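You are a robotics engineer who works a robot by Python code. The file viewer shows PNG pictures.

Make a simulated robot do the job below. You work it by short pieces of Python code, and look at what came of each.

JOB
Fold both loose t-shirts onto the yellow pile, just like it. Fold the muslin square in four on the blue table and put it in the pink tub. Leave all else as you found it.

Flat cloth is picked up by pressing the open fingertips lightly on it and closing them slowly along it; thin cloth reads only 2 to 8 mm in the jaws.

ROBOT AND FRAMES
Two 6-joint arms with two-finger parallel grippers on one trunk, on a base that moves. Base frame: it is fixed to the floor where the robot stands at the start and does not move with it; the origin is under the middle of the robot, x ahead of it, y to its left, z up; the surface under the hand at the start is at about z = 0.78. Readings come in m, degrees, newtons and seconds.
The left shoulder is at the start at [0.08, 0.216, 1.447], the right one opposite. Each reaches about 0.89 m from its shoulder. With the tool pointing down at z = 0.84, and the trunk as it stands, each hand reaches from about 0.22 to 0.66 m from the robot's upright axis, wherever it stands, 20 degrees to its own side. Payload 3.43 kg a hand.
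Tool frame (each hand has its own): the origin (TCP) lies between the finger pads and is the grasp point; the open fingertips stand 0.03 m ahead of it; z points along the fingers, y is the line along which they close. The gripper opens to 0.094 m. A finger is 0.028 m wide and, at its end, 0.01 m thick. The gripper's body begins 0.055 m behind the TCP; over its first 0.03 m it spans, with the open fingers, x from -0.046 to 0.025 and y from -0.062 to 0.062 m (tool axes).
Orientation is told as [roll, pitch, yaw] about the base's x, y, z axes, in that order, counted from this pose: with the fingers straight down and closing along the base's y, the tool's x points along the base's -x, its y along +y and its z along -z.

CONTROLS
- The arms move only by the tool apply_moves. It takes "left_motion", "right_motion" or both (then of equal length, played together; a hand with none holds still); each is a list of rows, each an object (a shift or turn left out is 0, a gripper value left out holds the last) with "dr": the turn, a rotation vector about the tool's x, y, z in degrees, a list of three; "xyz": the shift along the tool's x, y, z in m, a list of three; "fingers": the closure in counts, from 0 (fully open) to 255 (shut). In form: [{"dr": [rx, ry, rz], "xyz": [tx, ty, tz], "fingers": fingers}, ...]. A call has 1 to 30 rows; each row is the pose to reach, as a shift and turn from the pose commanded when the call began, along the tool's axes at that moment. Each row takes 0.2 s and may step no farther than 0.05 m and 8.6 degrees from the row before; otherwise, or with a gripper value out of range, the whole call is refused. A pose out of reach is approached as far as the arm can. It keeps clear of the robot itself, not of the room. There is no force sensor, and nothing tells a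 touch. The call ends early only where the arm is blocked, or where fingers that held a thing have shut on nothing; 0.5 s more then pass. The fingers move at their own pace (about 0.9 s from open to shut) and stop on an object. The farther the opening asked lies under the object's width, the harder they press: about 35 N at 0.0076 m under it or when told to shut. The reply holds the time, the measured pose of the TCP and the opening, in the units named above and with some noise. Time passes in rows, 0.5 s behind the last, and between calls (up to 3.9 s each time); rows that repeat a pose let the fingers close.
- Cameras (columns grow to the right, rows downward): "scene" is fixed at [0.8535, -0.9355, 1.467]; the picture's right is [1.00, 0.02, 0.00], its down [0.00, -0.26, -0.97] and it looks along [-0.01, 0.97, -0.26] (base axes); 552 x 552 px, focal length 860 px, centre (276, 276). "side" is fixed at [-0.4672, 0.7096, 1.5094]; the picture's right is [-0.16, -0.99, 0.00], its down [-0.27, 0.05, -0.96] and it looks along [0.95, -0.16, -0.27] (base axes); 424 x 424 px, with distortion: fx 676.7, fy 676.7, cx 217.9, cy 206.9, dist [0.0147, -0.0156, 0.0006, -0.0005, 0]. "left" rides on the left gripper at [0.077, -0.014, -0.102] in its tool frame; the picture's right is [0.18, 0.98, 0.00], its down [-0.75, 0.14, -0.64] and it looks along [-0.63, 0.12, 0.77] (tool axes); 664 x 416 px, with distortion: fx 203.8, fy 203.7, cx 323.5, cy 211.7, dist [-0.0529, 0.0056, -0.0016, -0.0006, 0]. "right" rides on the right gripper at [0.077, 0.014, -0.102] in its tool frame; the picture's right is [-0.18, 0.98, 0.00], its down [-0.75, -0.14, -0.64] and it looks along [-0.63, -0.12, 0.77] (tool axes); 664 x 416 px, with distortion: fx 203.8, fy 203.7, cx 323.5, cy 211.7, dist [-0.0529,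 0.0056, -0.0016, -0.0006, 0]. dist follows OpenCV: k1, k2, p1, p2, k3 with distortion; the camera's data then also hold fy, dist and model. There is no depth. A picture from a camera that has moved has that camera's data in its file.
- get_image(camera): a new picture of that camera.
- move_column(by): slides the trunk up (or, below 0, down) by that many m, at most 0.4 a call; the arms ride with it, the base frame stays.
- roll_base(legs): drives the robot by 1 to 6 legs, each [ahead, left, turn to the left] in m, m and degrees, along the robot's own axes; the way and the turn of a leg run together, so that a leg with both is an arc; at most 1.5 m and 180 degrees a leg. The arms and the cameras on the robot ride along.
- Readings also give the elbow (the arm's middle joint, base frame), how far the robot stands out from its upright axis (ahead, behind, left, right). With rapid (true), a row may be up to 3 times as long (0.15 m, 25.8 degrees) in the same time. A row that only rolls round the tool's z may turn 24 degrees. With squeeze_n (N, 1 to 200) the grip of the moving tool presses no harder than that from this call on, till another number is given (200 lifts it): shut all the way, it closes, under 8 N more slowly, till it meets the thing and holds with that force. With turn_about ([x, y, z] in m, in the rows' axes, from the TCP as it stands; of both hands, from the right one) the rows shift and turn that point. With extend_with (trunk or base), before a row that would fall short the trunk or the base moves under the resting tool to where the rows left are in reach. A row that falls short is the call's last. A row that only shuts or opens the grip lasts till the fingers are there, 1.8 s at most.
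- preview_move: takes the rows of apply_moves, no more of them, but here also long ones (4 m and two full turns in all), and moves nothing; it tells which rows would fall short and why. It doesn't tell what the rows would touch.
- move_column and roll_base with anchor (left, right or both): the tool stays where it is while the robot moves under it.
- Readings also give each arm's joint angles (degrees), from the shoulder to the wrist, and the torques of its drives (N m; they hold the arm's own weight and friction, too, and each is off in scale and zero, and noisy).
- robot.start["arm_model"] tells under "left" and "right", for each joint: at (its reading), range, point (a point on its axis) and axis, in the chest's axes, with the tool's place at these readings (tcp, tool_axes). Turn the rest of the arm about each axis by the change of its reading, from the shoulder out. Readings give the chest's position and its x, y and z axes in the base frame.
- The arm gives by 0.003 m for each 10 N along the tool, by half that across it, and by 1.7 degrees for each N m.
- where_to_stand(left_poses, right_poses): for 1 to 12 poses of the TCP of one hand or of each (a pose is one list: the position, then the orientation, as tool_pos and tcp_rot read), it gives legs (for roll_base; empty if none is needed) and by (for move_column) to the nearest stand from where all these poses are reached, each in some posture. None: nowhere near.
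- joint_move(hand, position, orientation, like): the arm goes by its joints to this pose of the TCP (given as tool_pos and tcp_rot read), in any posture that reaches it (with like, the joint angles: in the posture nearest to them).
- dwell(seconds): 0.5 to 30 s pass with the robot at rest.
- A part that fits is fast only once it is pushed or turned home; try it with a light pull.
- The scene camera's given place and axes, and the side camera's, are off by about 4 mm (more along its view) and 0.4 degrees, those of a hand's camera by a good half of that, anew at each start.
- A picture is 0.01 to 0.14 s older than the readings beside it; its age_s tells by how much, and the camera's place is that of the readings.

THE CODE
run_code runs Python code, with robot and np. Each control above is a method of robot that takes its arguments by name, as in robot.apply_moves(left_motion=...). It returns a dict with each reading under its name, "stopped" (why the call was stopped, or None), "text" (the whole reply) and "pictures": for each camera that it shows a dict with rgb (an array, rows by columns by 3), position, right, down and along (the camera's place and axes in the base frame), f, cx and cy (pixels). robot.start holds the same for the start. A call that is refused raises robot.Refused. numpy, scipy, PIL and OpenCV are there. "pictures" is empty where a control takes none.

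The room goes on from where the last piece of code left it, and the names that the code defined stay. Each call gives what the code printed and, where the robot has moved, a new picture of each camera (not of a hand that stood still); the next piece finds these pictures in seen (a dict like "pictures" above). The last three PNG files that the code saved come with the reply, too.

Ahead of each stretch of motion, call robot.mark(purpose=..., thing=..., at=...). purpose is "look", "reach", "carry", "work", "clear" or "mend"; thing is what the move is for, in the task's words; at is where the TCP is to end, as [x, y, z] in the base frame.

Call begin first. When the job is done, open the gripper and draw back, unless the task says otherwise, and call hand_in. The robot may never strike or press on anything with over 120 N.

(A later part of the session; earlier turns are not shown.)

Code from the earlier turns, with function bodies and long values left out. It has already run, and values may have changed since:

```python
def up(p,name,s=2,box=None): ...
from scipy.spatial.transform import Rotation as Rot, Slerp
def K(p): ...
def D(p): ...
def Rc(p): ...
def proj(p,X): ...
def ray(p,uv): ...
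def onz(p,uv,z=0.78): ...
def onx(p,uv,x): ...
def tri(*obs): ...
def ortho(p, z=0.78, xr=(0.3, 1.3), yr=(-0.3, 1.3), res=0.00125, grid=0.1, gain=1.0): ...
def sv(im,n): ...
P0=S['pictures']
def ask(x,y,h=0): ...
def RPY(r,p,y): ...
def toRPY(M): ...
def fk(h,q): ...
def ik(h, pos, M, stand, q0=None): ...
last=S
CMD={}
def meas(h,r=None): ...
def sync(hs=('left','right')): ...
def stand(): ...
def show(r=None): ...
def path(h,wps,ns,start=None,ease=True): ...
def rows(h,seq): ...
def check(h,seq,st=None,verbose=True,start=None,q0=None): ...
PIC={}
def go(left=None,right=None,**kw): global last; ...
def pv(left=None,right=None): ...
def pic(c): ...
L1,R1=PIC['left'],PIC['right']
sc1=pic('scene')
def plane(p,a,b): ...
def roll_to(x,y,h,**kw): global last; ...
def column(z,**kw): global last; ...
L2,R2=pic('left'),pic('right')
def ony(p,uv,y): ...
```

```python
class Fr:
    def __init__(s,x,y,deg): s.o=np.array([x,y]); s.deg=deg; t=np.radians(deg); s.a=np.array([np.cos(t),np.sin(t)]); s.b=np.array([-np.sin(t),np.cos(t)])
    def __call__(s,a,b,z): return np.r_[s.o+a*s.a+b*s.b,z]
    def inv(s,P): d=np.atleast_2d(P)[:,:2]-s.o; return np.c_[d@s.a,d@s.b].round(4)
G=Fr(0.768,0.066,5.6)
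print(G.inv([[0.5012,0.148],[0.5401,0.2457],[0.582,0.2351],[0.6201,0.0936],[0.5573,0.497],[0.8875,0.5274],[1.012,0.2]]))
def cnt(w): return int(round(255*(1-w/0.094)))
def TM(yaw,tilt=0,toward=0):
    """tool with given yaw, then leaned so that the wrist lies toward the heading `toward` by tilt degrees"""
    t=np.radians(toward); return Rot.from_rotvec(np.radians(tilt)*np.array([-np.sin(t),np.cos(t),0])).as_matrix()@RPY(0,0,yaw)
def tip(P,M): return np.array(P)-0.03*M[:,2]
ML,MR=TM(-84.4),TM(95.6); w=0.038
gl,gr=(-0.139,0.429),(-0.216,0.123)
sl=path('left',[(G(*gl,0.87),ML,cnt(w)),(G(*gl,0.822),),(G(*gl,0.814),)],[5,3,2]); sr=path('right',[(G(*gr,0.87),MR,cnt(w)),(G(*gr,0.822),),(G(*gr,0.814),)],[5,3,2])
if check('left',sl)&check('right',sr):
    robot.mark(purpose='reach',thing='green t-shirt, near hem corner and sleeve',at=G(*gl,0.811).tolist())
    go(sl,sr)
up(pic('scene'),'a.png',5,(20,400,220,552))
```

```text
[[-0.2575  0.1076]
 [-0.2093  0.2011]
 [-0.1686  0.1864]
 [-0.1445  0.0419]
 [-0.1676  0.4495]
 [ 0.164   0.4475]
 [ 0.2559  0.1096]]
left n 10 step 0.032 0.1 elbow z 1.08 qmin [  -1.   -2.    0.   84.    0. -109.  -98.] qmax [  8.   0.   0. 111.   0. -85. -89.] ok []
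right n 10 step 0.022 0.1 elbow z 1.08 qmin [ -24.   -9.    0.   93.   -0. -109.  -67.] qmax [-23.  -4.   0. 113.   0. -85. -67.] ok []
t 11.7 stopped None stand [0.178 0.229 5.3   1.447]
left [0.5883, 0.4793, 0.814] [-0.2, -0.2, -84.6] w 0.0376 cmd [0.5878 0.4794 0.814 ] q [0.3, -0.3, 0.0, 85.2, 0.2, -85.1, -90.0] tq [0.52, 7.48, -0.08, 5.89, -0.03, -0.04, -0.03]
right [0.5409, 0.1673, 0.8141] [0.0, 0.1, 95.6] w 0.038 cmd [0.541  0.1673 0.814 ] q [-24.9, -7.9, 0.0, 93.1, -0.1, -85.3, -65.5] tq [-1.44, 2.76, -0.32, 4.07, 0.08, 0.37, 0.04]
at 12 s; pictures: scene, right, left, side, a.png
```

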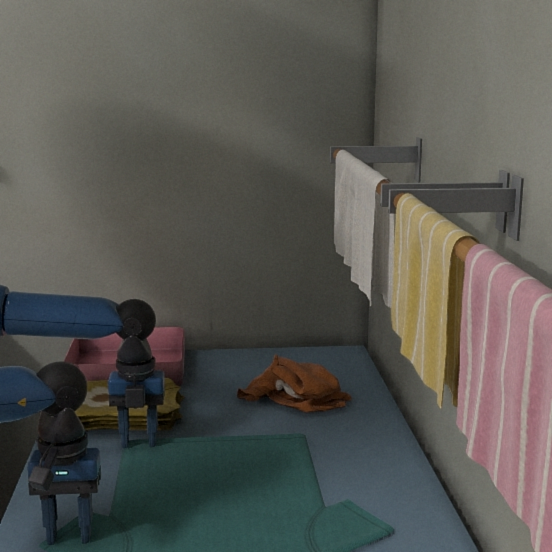

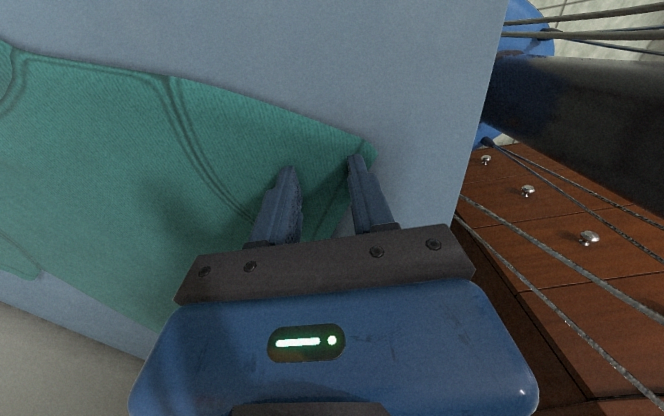

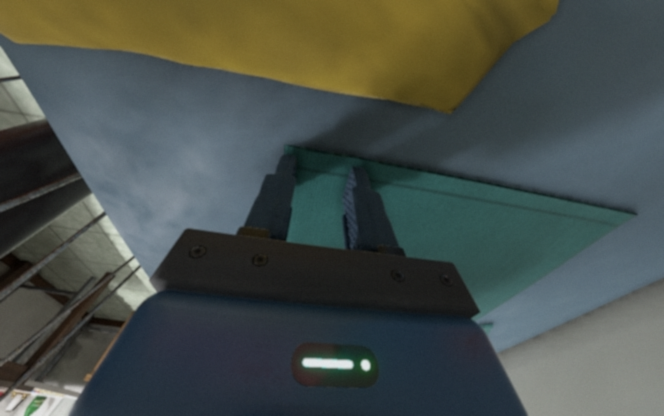

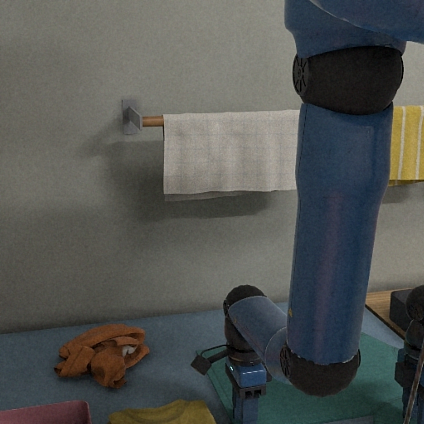

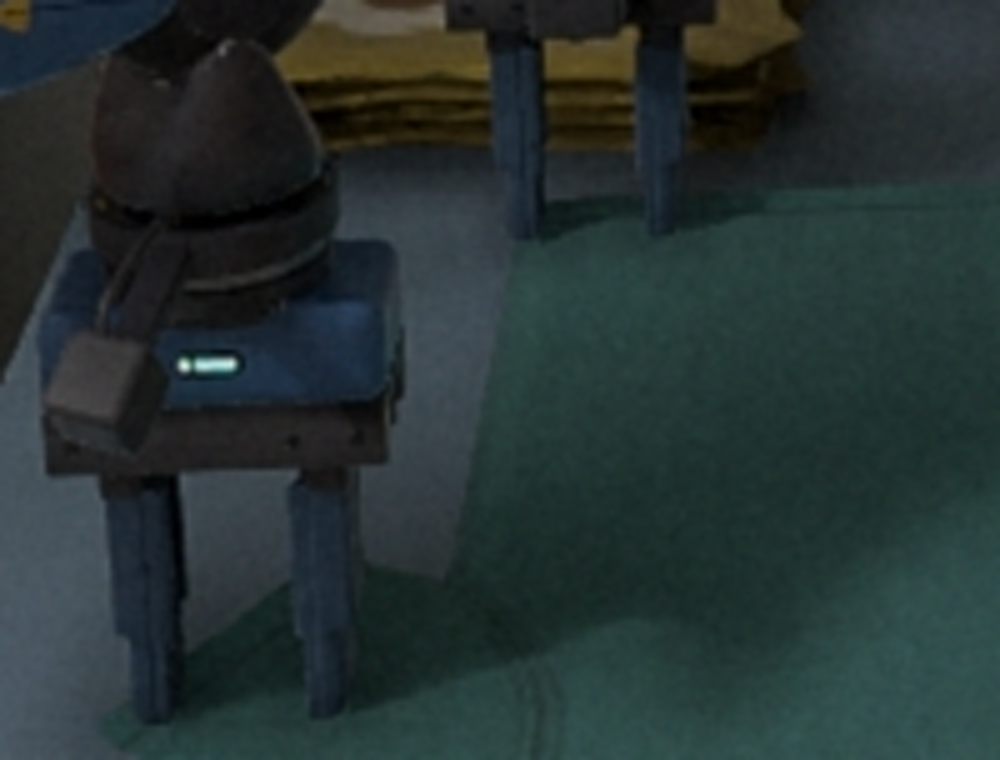

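```python
L3,R3=PIC['left'],PIC['right']
print(tri((R2,[268,44]),(R3,[169,76])),tri((R2,[374,87]),(R3,[377,149])),tri((L2,[316,156]),(L3,[289,144.5])),tri((L2,[503,190]),(L3,[637,212])))
go(path('left',[(G(*gl,0.809),)],[2]),path('right',[(G(*gr,0.809),)],[2]))
```

```text
(array([0.5588, 0.1016, 1.0665]), [0.0, 0.0]) (array([0.5588, 0.1016, 1.0665]), [0.0, 0.0]) (array([0.5329, 0.626 , 1.067 ]), [0.0, 0.0]) (array([0.5329, 0.626 , 1.067 ]), [0.0, 0.0])
t 12.4 stopped None stand [0.178 0.229 5.3   1.447]
left [0.5881, 0.4793, 0.812] [0.1, -0.1, -84.6] w 0.0376 cmd [0.5878 0.4794 0.809 ] q [0.3, -0.2, 0.0, 84.5, 0.1, -84.3, -90.0] tq [0.38, 6.41, -0.09, 3.77, 0.12, 0.07, -0.02]
right [0.5406, 0.1673, 0.8128] [-0.1, 0.0, 95.6] w 0.038 cmd [0.541  0.1673 0.809 ] q [-24.8, -7.7, 0.0, 92.5, 0.0, -84.9, -65.6] tq [-1.01, 2.09, -0.07, 1.72, 0.35, 0.45, -0.06]
at 13 s; pictures: scene, side
```

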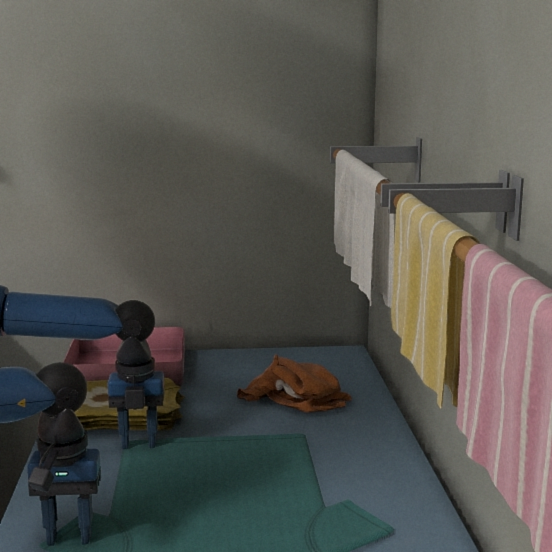

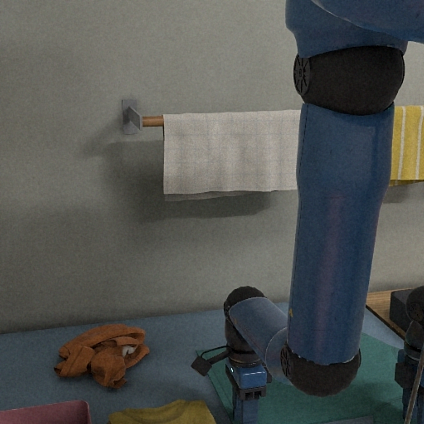

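```python
def pinch_seq(h,w0,z=None,n=5,shift=None):
    p,M=CMD[h]; p=p.copy(); 
    if z is not None: p[2]=z
    ws=np.linspace(w0,0.014,n+1)[1:]; sh=np.zeros(3) if shift is None else np.array(shift)
    return [(p+sh*(w0-x)/w0,M,cnt(x)) for x in ws]+[(p+sh,M,255)]*4
robot.mark(purpose='work',thing='green t-shirt, pinch the near side',at=G(*gl,0.835).tolist())
sl=pinch_seq('left',w,0.8105); sr=pinch_seq('right',w,0.811)
sl+=path('left',[(G(*gl,0.83),)],[3],start=sl[-1]); sr+=path('right',[(G(*gr,0.83),)],[3],start=sr[-1])
go(sl,sr)
up(pic('scene'),'a.png',5,(20,400,220,552))
```

```text
t 22.0 stopped None stand [0.178 0.229 5.3   1.447]
left [0.5877, 0.4798, 0.8302] [0.0, 0.2, -84.5] w 0.0047 cmd [0.5878 0.4794 0.83  ] q [0.2, -1.0, 0.0, 89.0, -0.2, -87.9, -89.9] tq [0.45, 8.33, -0.1, 5.6, -0.07, -0.19, 0.0]
right [0.5407, 0.1678, 0.8306] [-0.3, -0.1, 95.6] w 0.0047 cmd [0.541  0.1673 0.83  ] q [-24.9, -8.6, 0.0, 96.7, 0.0, -87.9, -65.5] tq [-1.34, 2.95, -0.1, 3.88, 0.0, 0.31, -0.08]
at 22 s; pictures: scene, right, left, side, a.png
```

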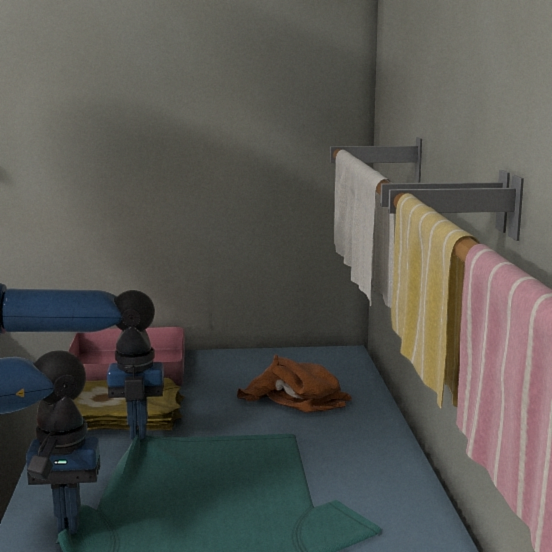

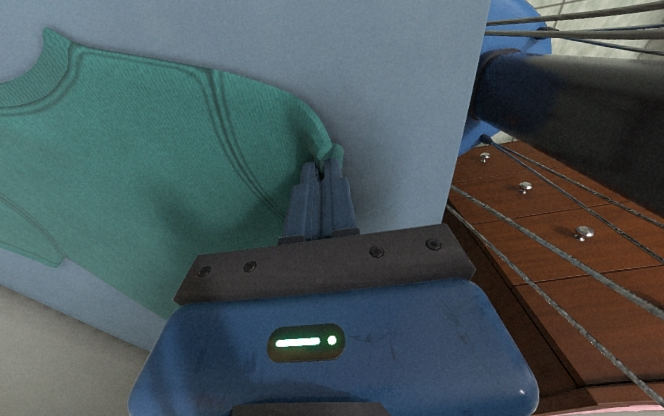

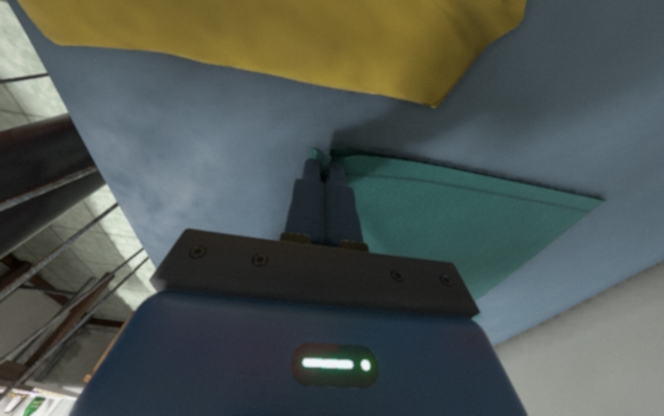

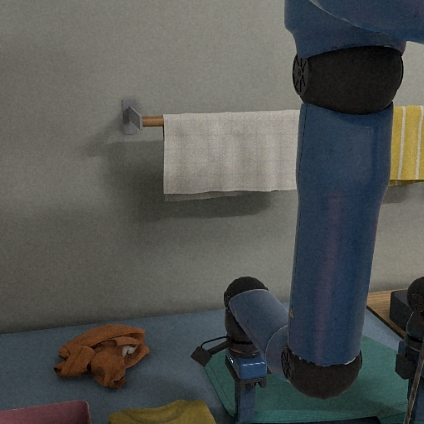

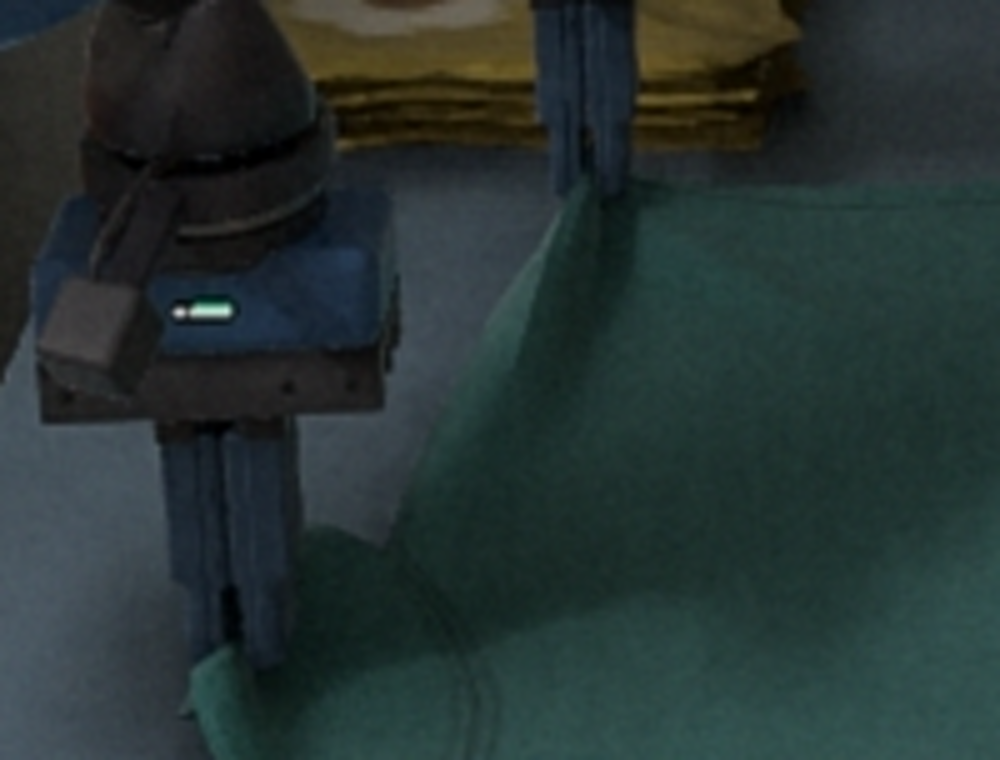

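```python
Dg=0.08
robot.mark(purpose='work',thing='green t-shirt, draw it nearer',at=G(gl[0]-Dg,gl[1],0.83).tolist())
sl=path('left',[(G(gl[0]-Dg*0.2,gl[1],0.83),),(G(gl[0]-Dg*0.85,gl[1],0.83),),(G(gl[0]-Dg,gl[1],0.83),)],[2,4,2])
sr=path('right',[(G(gr[0]-Dg*0.2,gr[1],0.83),),(G(gr[0]-Dg*0.85,gr[1],0.833),),(G(gr[0]-Dg,gr[1],0.835),)],[2,4,2])
if check('left',sl)&check('right',sr): go(sl,sr)
def orthoF(p,F,ar,br,z=0.783,res=0.001,gain=1.0,grid=0.05):
    q=dict(p); Rz=np.array([[F.a[0],F.a[1],0],[F.b[0],F.b[1],0],[0,0,1]])
    q['position']=Rz@(p['position']-np.r_[F.o,0])
    for k in('right','down','along'): q[k]=Rz@p[k]
    return ortho(q,z,ar,br,res,grid,gain)
def views(F,ar,br,z=0.783,res=0.001,cams=('scene','left','right'),name='a.png',stack='h'):
    ims=[orthoF(pic(c),F,ar,br,z,res,gain=1.7 if c in('scene','side') else 1.25) for c in cams]
    sv(np.hstack(ims) if stack=='h' else np.vstack(ims),name)
views(G,(-0.36,0.22),(-0.06,0.5))
```

```text
left n 8 step 0.015 0.0 elbow z 1.08 qmin [ -1. -13.   0.  89.   0. -88. -89.] qmax [ -1.  -1.   0. 100.   0. -88. -89.] ok []
right n 8 step 0.015 0.0 elbow z 1.08 qmin [-31. -19.   0.  97.   0. -88. -66.] qmax [-24.  -9.   0. 107.   0. -87. -59.] ok []
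t 24.1 stopped None stand [0.178 0.229 5.3   1.447]
left [0.5081, 0.4716, 0.8301] [0.1, 0.2, -84.5] w 0.0047 cmd [0.5082 0.4716 0.83  ] q [0.0, -13.6, 0.0, 101.1, -0.2, -87.5, -89.7] tq [0.8, 3.64, -0.14, 5.6, 0.0, -0.1, -0.09]
right [0.461, 0.1596, 0.8347] [0.2, -0.1, 95.6] w 0.0047 cmd [0.4614 0.1595 0.835 ] q [-33.0, -19.4, 0.0, 106.5, 0.2, -87.2, -57.4] tq [-0.53, 1.05, -0.08, 4.18, 0.01, 0.35, 0.0]
at 24 s; pictures: scene, right, left, side, a.png
```

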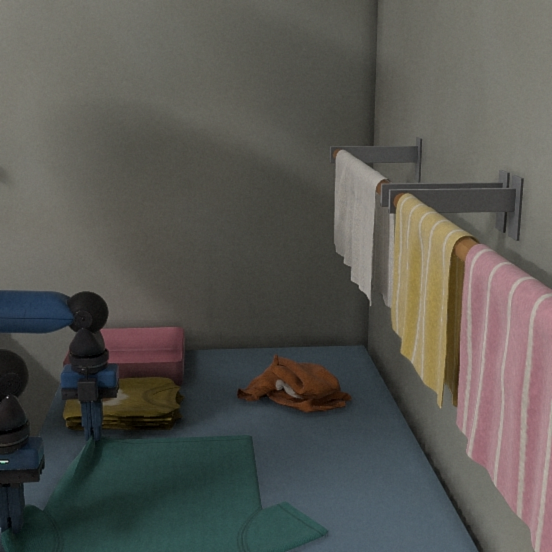

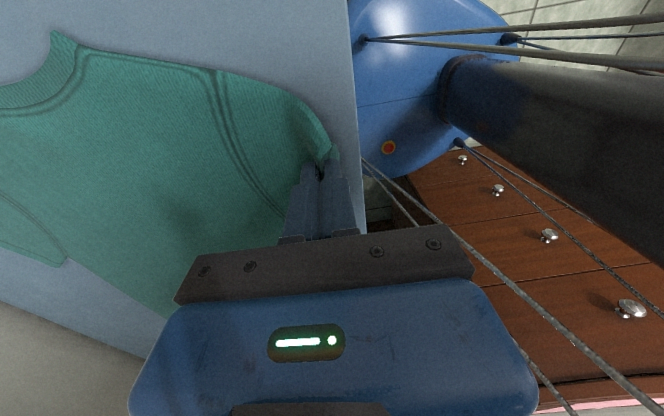

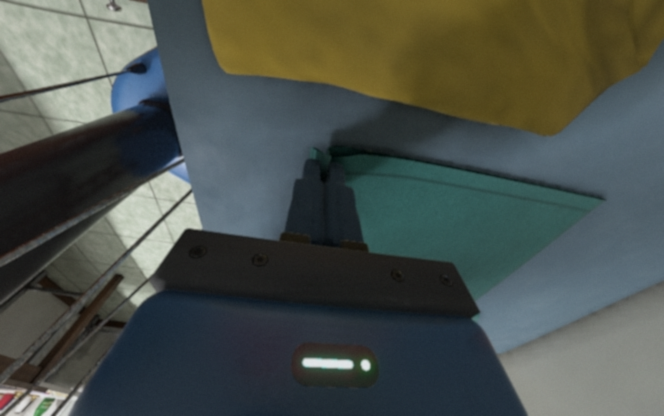

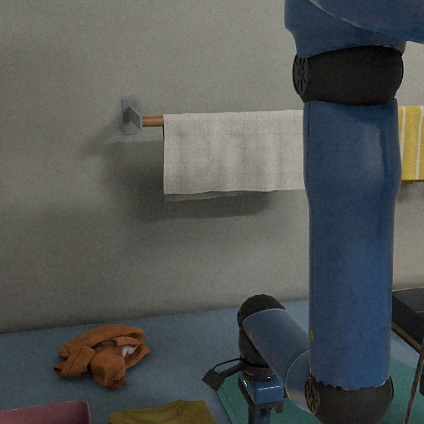

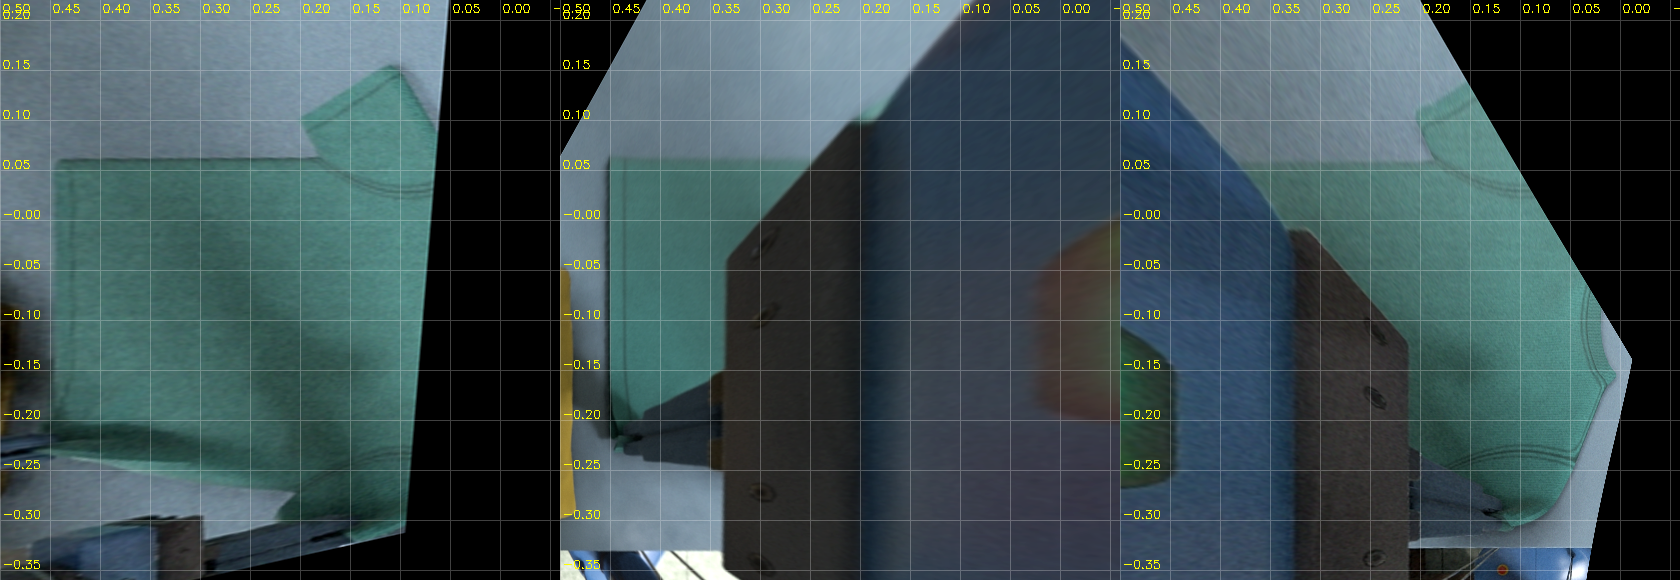

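```python
G2=Fr(*G(-0.103,0.002,0)[:2],5.6)
def W(F,a,b,h,yaw,tilt=0,toward=0,f=None,z0=0.783):
    M=TM(F.deg+yaw,tilt,F.deg+toward); return (tip(F(a,b,z0+h),M),M,f)
bl,br=0.427,0.121
sl=path('left',[W(G2,-0.105,bl,0.028,-90,3),W(G2,-0.082,bl,0.042,-90,12),W(G2,-0.050,bl,0.055,-90,25),W(G2,-0.048,bl,0.035,-90,35),W(G2,-0.054,bl,0.018,-90,35)],[3,3,4,3,2])
sr=path('right',[W(G2,-0.160,br,0.065,90,0),W(G2,-0.095,br,0.105,90,6),W(G2,-0.02,br,0.085,90,16),W(G2,0.010,br,0.045,90,23),W(G2,0.016,br,0.02,90,23)],[3,3,4,3,2])
if check('left',sl)&check('right',sr):
    robot.mark(purpose='work',thing='green t-shirt, fold the near side in',at=sl[-1][0].tolist())
    go(sl,sr)
views(G2,(-0.24,0.3),(-0.06,0.5))
```

```text
left n 15 step 0.012 3.3 elbow z 1.08 qmin [  -1.  -12.    0.   48.    0. -113.  -89.] qmax [ -0.  24.   0. 100.   0. -89. -89.] ok []
right n 15 step 0.030 2.5 elbow z 1.08 qmin [ -31.  -19.    0.   38.    0. -111.  -77.] qmax [-14.  32.   0. 111.   5. -90. -60.] ok []
t 27.8 stopped None stand [0.178 0.229 5.3   1.447]
left [0.5876, 0.4796, 0.8251] [-35.1, -0.1, -84.5] w 0.0047 cmd [0.587  0.4793 0.8256] q [0.3, 22.6, 0.0, 49.5, 0.1, -107.1, -90.0] tq [0.49, 13.82, -0.08, 4.84, -0.01, -0.83, 0.01]
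right [0.681, 0.1808, 0.8306] [22.9, 0.0, 95.6] w 0.0046 cmd [0.6811 0.1811 0.8306] q [-14.5, 31.1, 0.0, 40.4, 5.5, -93.7, -76.7] tq [-1.3, 9.69, 0.12, 3.49, 0.08, -0.14, 0.12]
at 28 s; pictures: scene, right, left, side, a.png
```

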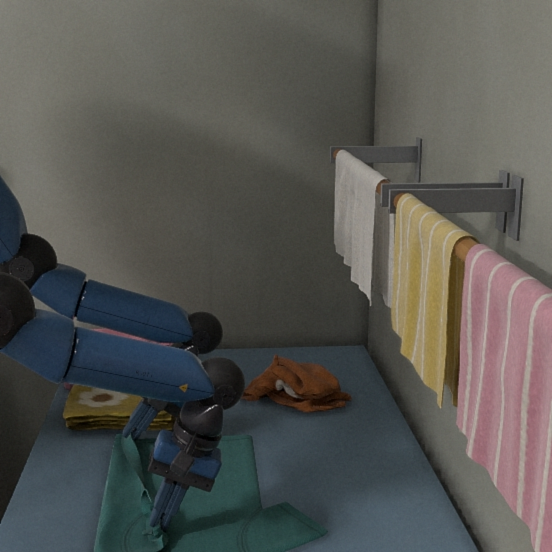

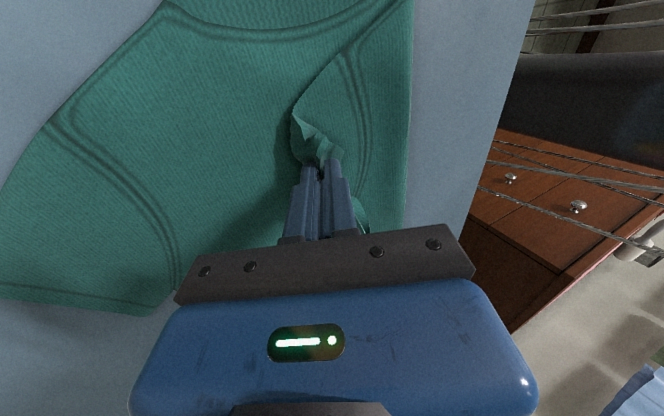

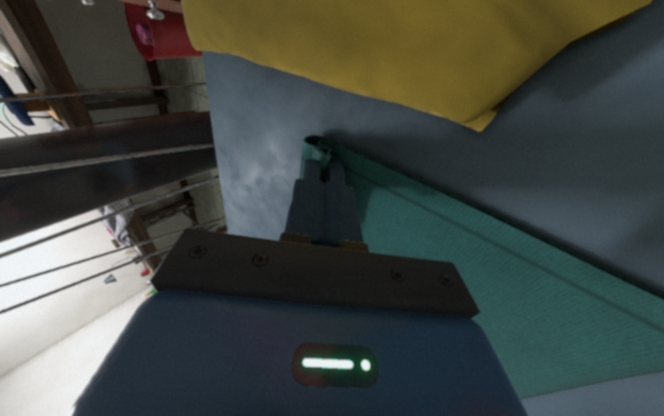

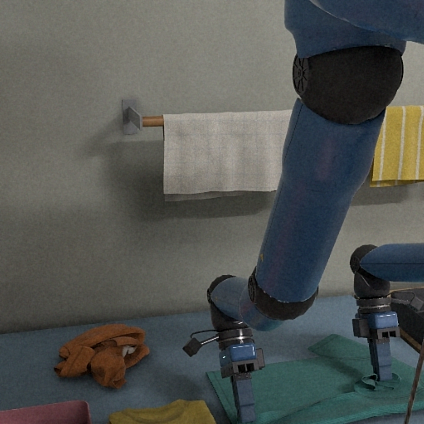

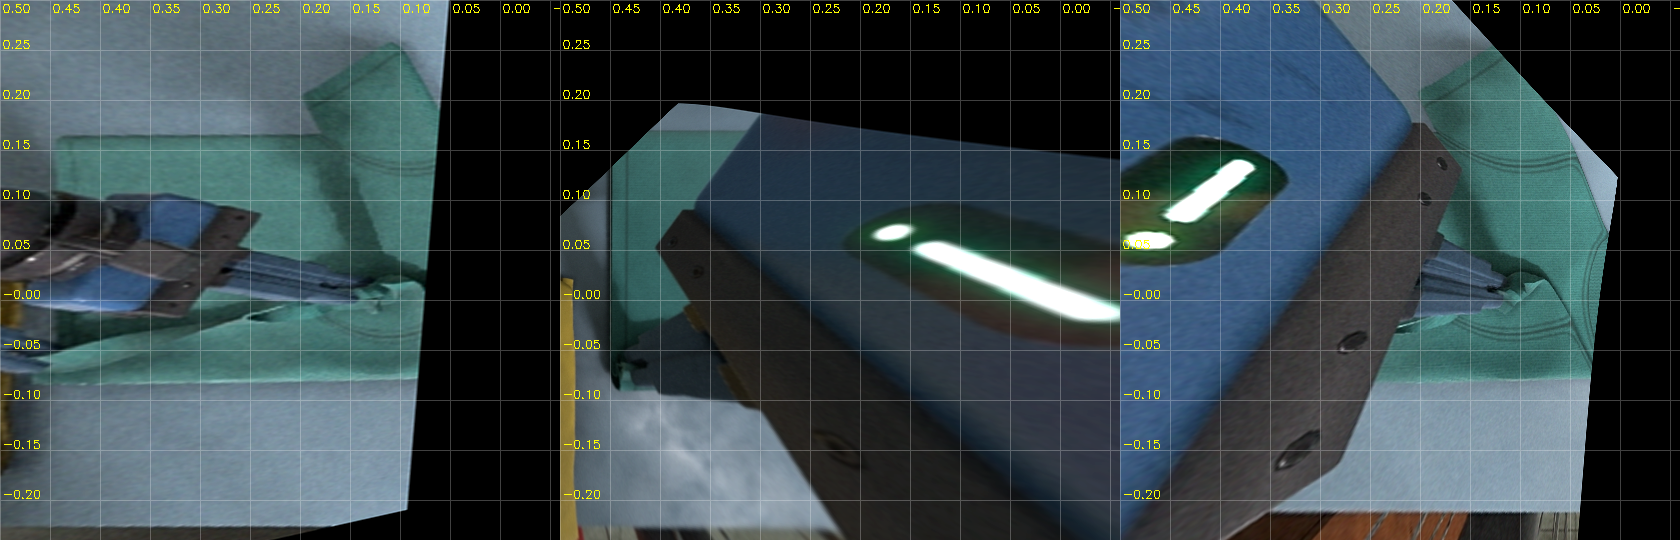

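```python
sl=path('left',[W(G2,-0.055,bl,0.017,-90,35,f=255),W(G2,-0.046,bl,0.020,-90,35,f=cnt(0.03)),W(G2,-0.02,bl,0.022,-90,30,f=cnt(0.038)),W(G2,0.02,bl,0.035,-90,18),W(G2,0.04,bl,0.08,-90,0)],[2,3,3,3,3])
sr=path('right',[W(G2,0.000,br,0.018,90,23,f=255),W(G2,0.010,br,0.020,90,23,f=cnt(0.03)),W(G2,0.04,br,0.022,90,16,f=cnt(0.038)),W(G2,0.075,br,0.04,90,6),W(G2,0.085,br,0.08,90,0)],[2,3,3,3,3])
if check('left',sl)&check('right',sr):
    robot.mark(purpose='clear',thing='green t-shirt, near side',at=sl[-1][0].tolist())
    go(sl,sr)
views(G2,(-0.24,0.3),(-0.06,0.5))
```

```text
left n 14 step 0.020 6.0 elbow z 1.10 qmin [  -1.   11.    0.   45.    0. -106.  -89.] qmax [ -0.  26.   0.  85.   0. -96. -89.] ok []
right n 14 step 0.016 3.3 elbow z 1.13 qmin [-14.  22.   0.  41.  -0. -96. -77.] qmax [-14.  30.   0.  70.   5. -88. -76.] ok []
t 31.3 stopped None stand [0.178 0.229 5.3   1.447]
left [0.6636, 0.4868, 0.8933] [0.0, 0.1, -84.5] w 0.0378 cmd [0.6634 0.4868 0.893 ] q [0.2, 10.6, 0.0, 86.3, -0.1, -96.9, -89.9] tq [0.79, 11.56, -0.11, 5.97, 0.12, -0.09, -0.08]
right [0.7378, 0.1865, 0.8929] [0.0, 0.1, 95.6] w 0.0382 cmd [0.7381 0.1867 0.893 ] q [-15.2, 21.6, 0.0, 70.5, -0.1, -92.2, -75.2] tq [-1.31, 9.33, 0.88, 3.79, 0.02, 0.4, -0.02]
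at 31 s; pictures: scene, right, left, side, a.png
```

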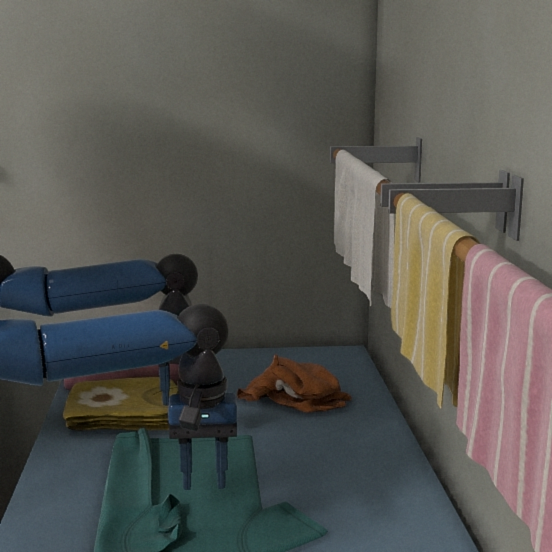

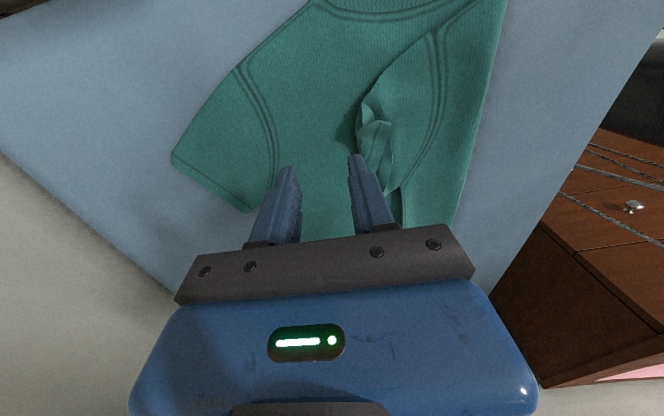

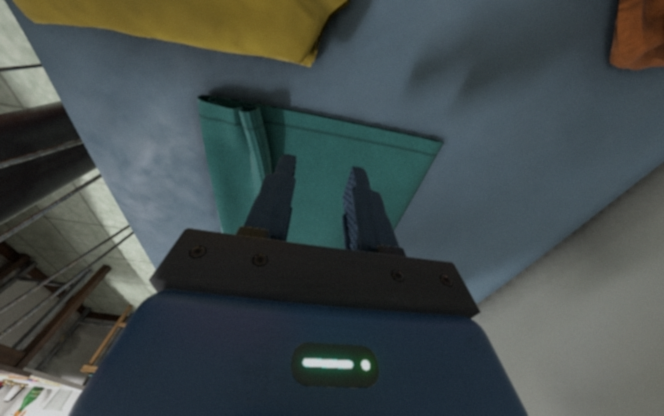

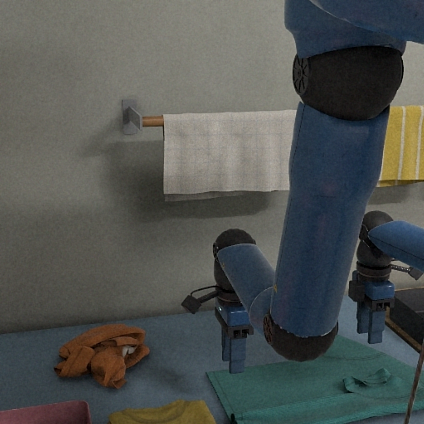

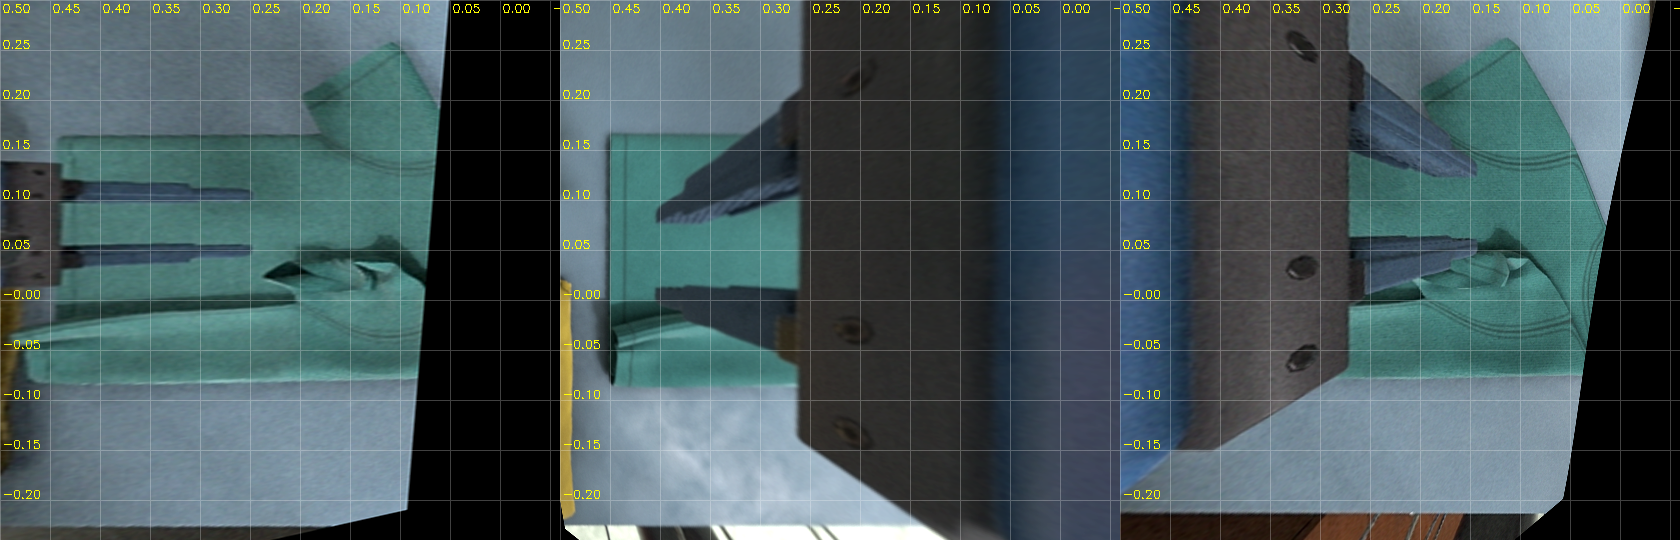

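```python
show()
up(pic('scene'),'a.png',7,(80,415,240,552)); up(pic('right'),'b.png',6,(300,40,480,230)); up(pic('left'),'c.png',6,(170,70,340,230))
```

```text
t 31.3 stopped None stand [0.178 0.229 5.3   1.447]
left [0.6636, 0.4868, 0.8933] [0.0, 0.1, -84.5] w 0.0378 cmd [0.6634 0.4868 0.893 ] q [0.2, 10.6, 0.0, 86.3, -0.1, -96.9, -89.9] tq [0.79, 11.56, -0.11, 5.97, 0.12, -0.09, -0.08]
right [0.7378, 0.1865, 0.8929] [0.0, 0.1, 95.6] w 0.0382 cmd [0.7381 0.1867 0.893 ] q [-15.2, 21.6, 0.0, 70.5, -0.1, -92.2, -75.2] tq [-1.31, 9.33, 0.88, 3.79, 0.02, 0.4, -0.02]
at 31 s; pictures: a.png, b.png, c.png
```

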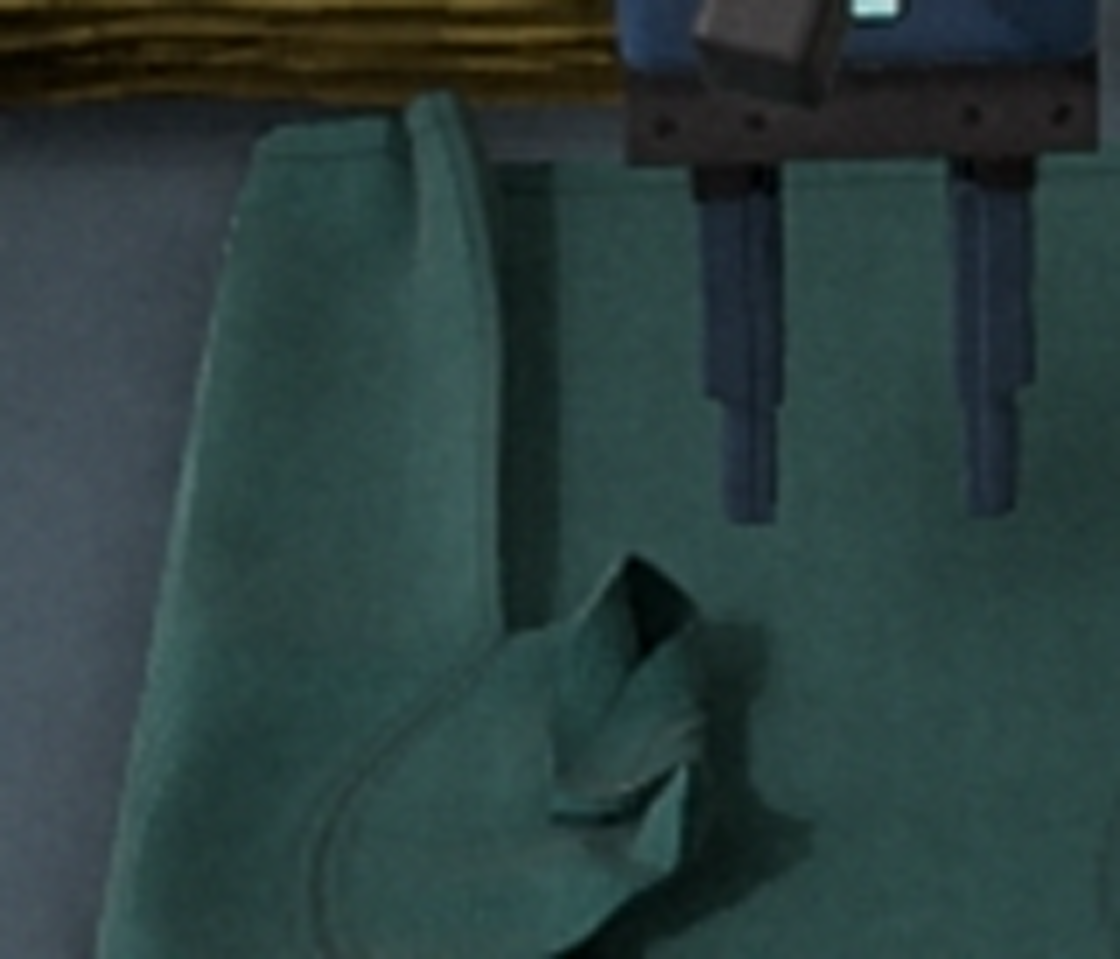

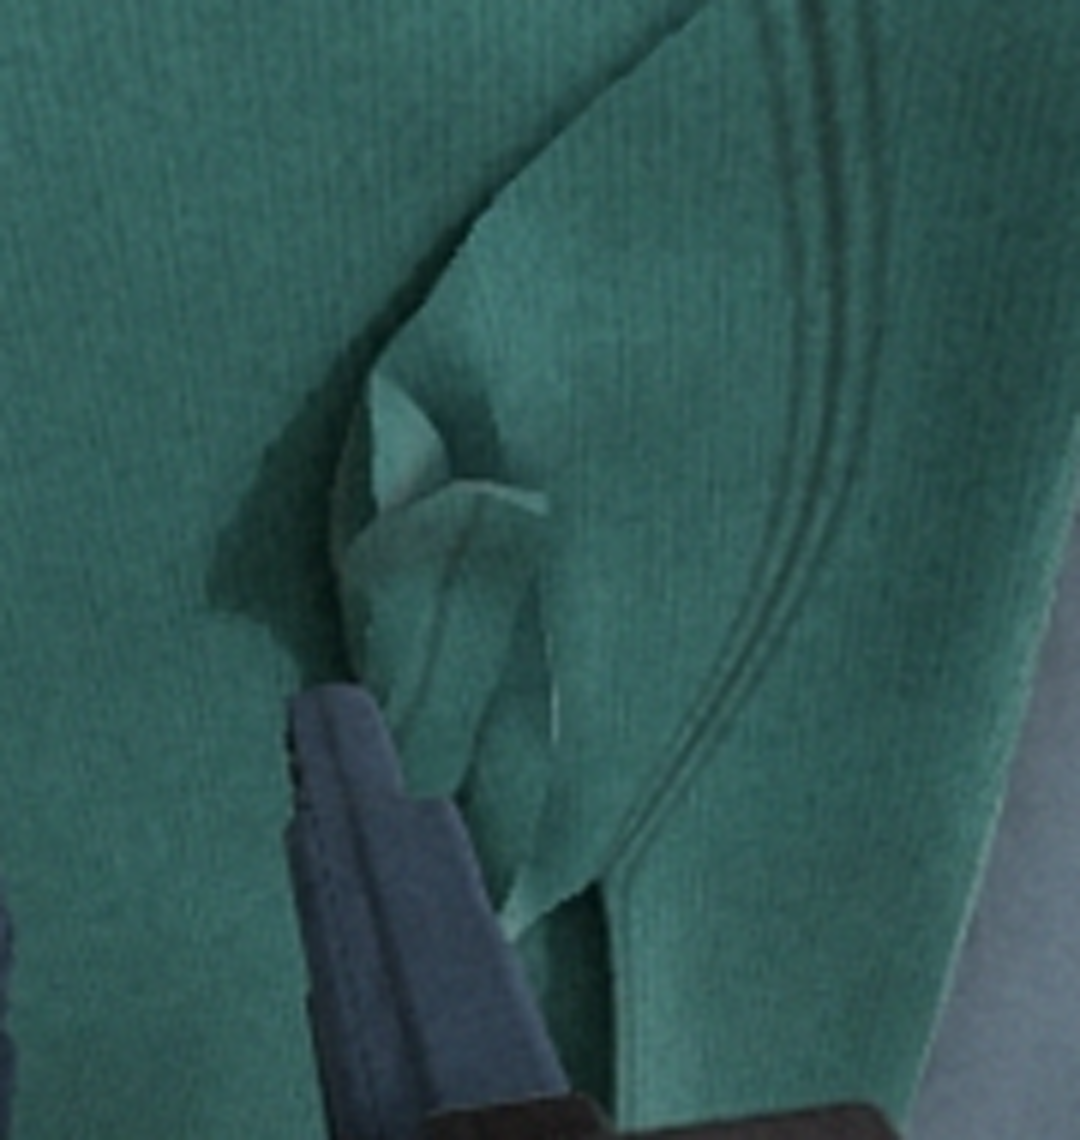

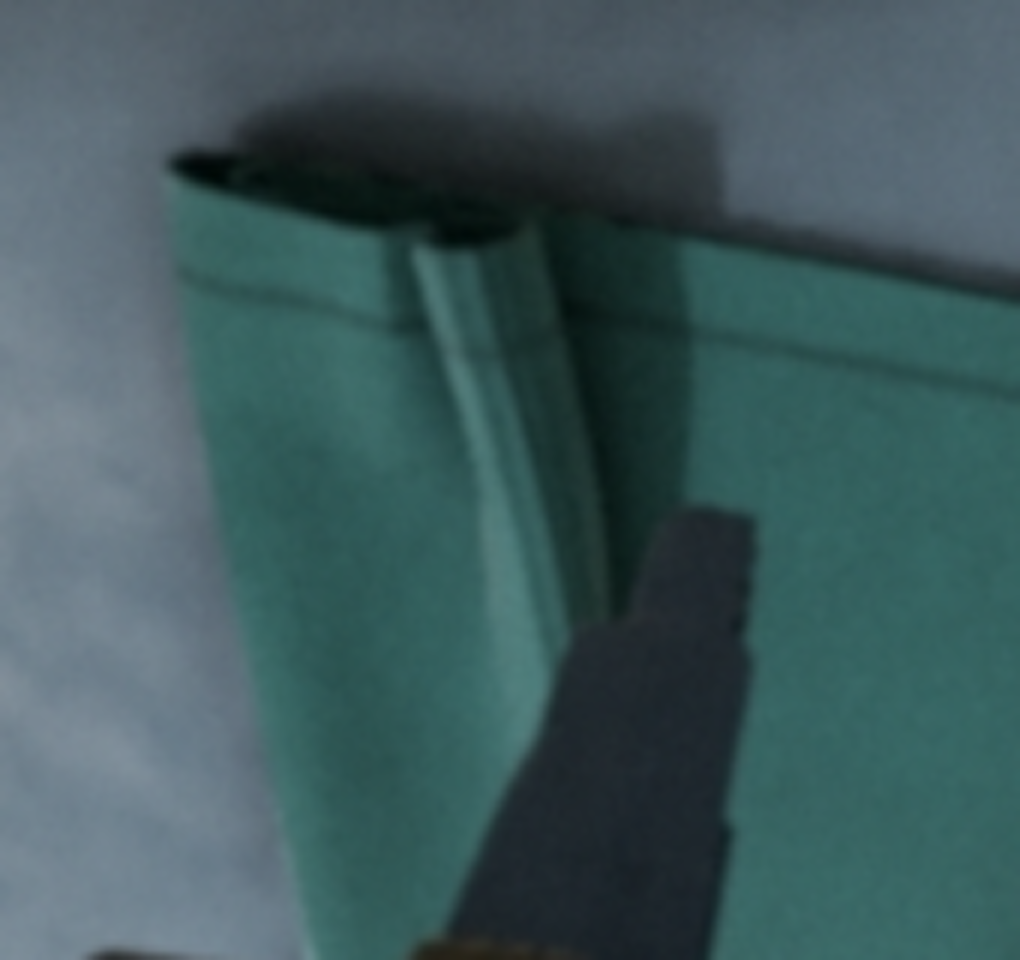

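```python
sl=path('left',[W(G2,-0.03,0.425,0.06,-90,10,180,f=235),W(G2,-0.068,0.425,0.032,-90,18,180,f=255),W(G2,-0.062,0.425,0.015,-90,20,180),W(G2,-0.02,0.425,0.011,-90,20,180),W(G2,0.035,0.425,0.010,-90,20,180),W(G2,0.06,0.425,0.06,-90,12,180,f=cnt(0.03))],[3,3,2,4,4,3])
sr=path('right',[W(G2,0.01,0.135,0.065,90,10,180,f=235),W(G2,-0.03,0.135,0.032,90,18,180,f=255),W(G2,-0.018,0.135,0.012,90,20,180),W(G2,0.035,0.133,0.010,90,20,180),W(G2,0.095,0.128,0.010,90,20,180),W(G2,0.12,0.125,0.06,90,12,180,f=cnt(0.03))],[3,3,2,4,4,3])
if check('left',sl)&check('right',sr):
    robot.mark(purpose='work',thing='green t-shirt, smooth the near flap',at=sl[-1][0].tolist())
    go(sl,sr)
views(G2,(-0.14,0.3),(-0.06,0.5))
up(pic('right'),'b.png',3,(200,0,560,260))
```

```text
left n 19 step 0.030 3.3 elbow z 1.08 qmin [ -2. -17.   0.  84.  -1. -94. -89.] qmax [ -1.   7.   0. 105.  -0. -64. -88.] ok []
right n 19 step 0.032 3.3 elbow z 1.08 qmin [-25.  -6.   0.  66.  -9. -91. -75.] qmax [-15.  20.   0.  95.  -1. -62. -63.] ok []
t 35.5 stopped None stand [0.178 0.229 5.3   1.447]
left [0.6773, 0.4861, 0.8719] [12.1, 0.2, -84.5] w 0.0302 cmd [0.6773 0.4862 0.8723] q [-0.1, 5.9, 0.0, 87.6, -0.3, -81.4, -89.5] tq [0.36, 11.27, -0.09, 6.01, -0.04, 0.2, -0.02]
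right [0.7667, 0.1934, 0.8722] [-12.1, -0.1, 95.7] w 0.03 cmd [0.7663 0.1934 0.8723] q [-16.0, 19.8, 0.0, 68.6, -3.3, -76.8, -74.0] tq [-1.33, 8.86, 1.02, 4.31, -0.15, 0.46, 0.06]
at 35 s; pictures: scene, right, left, side, a.png, b.png
```

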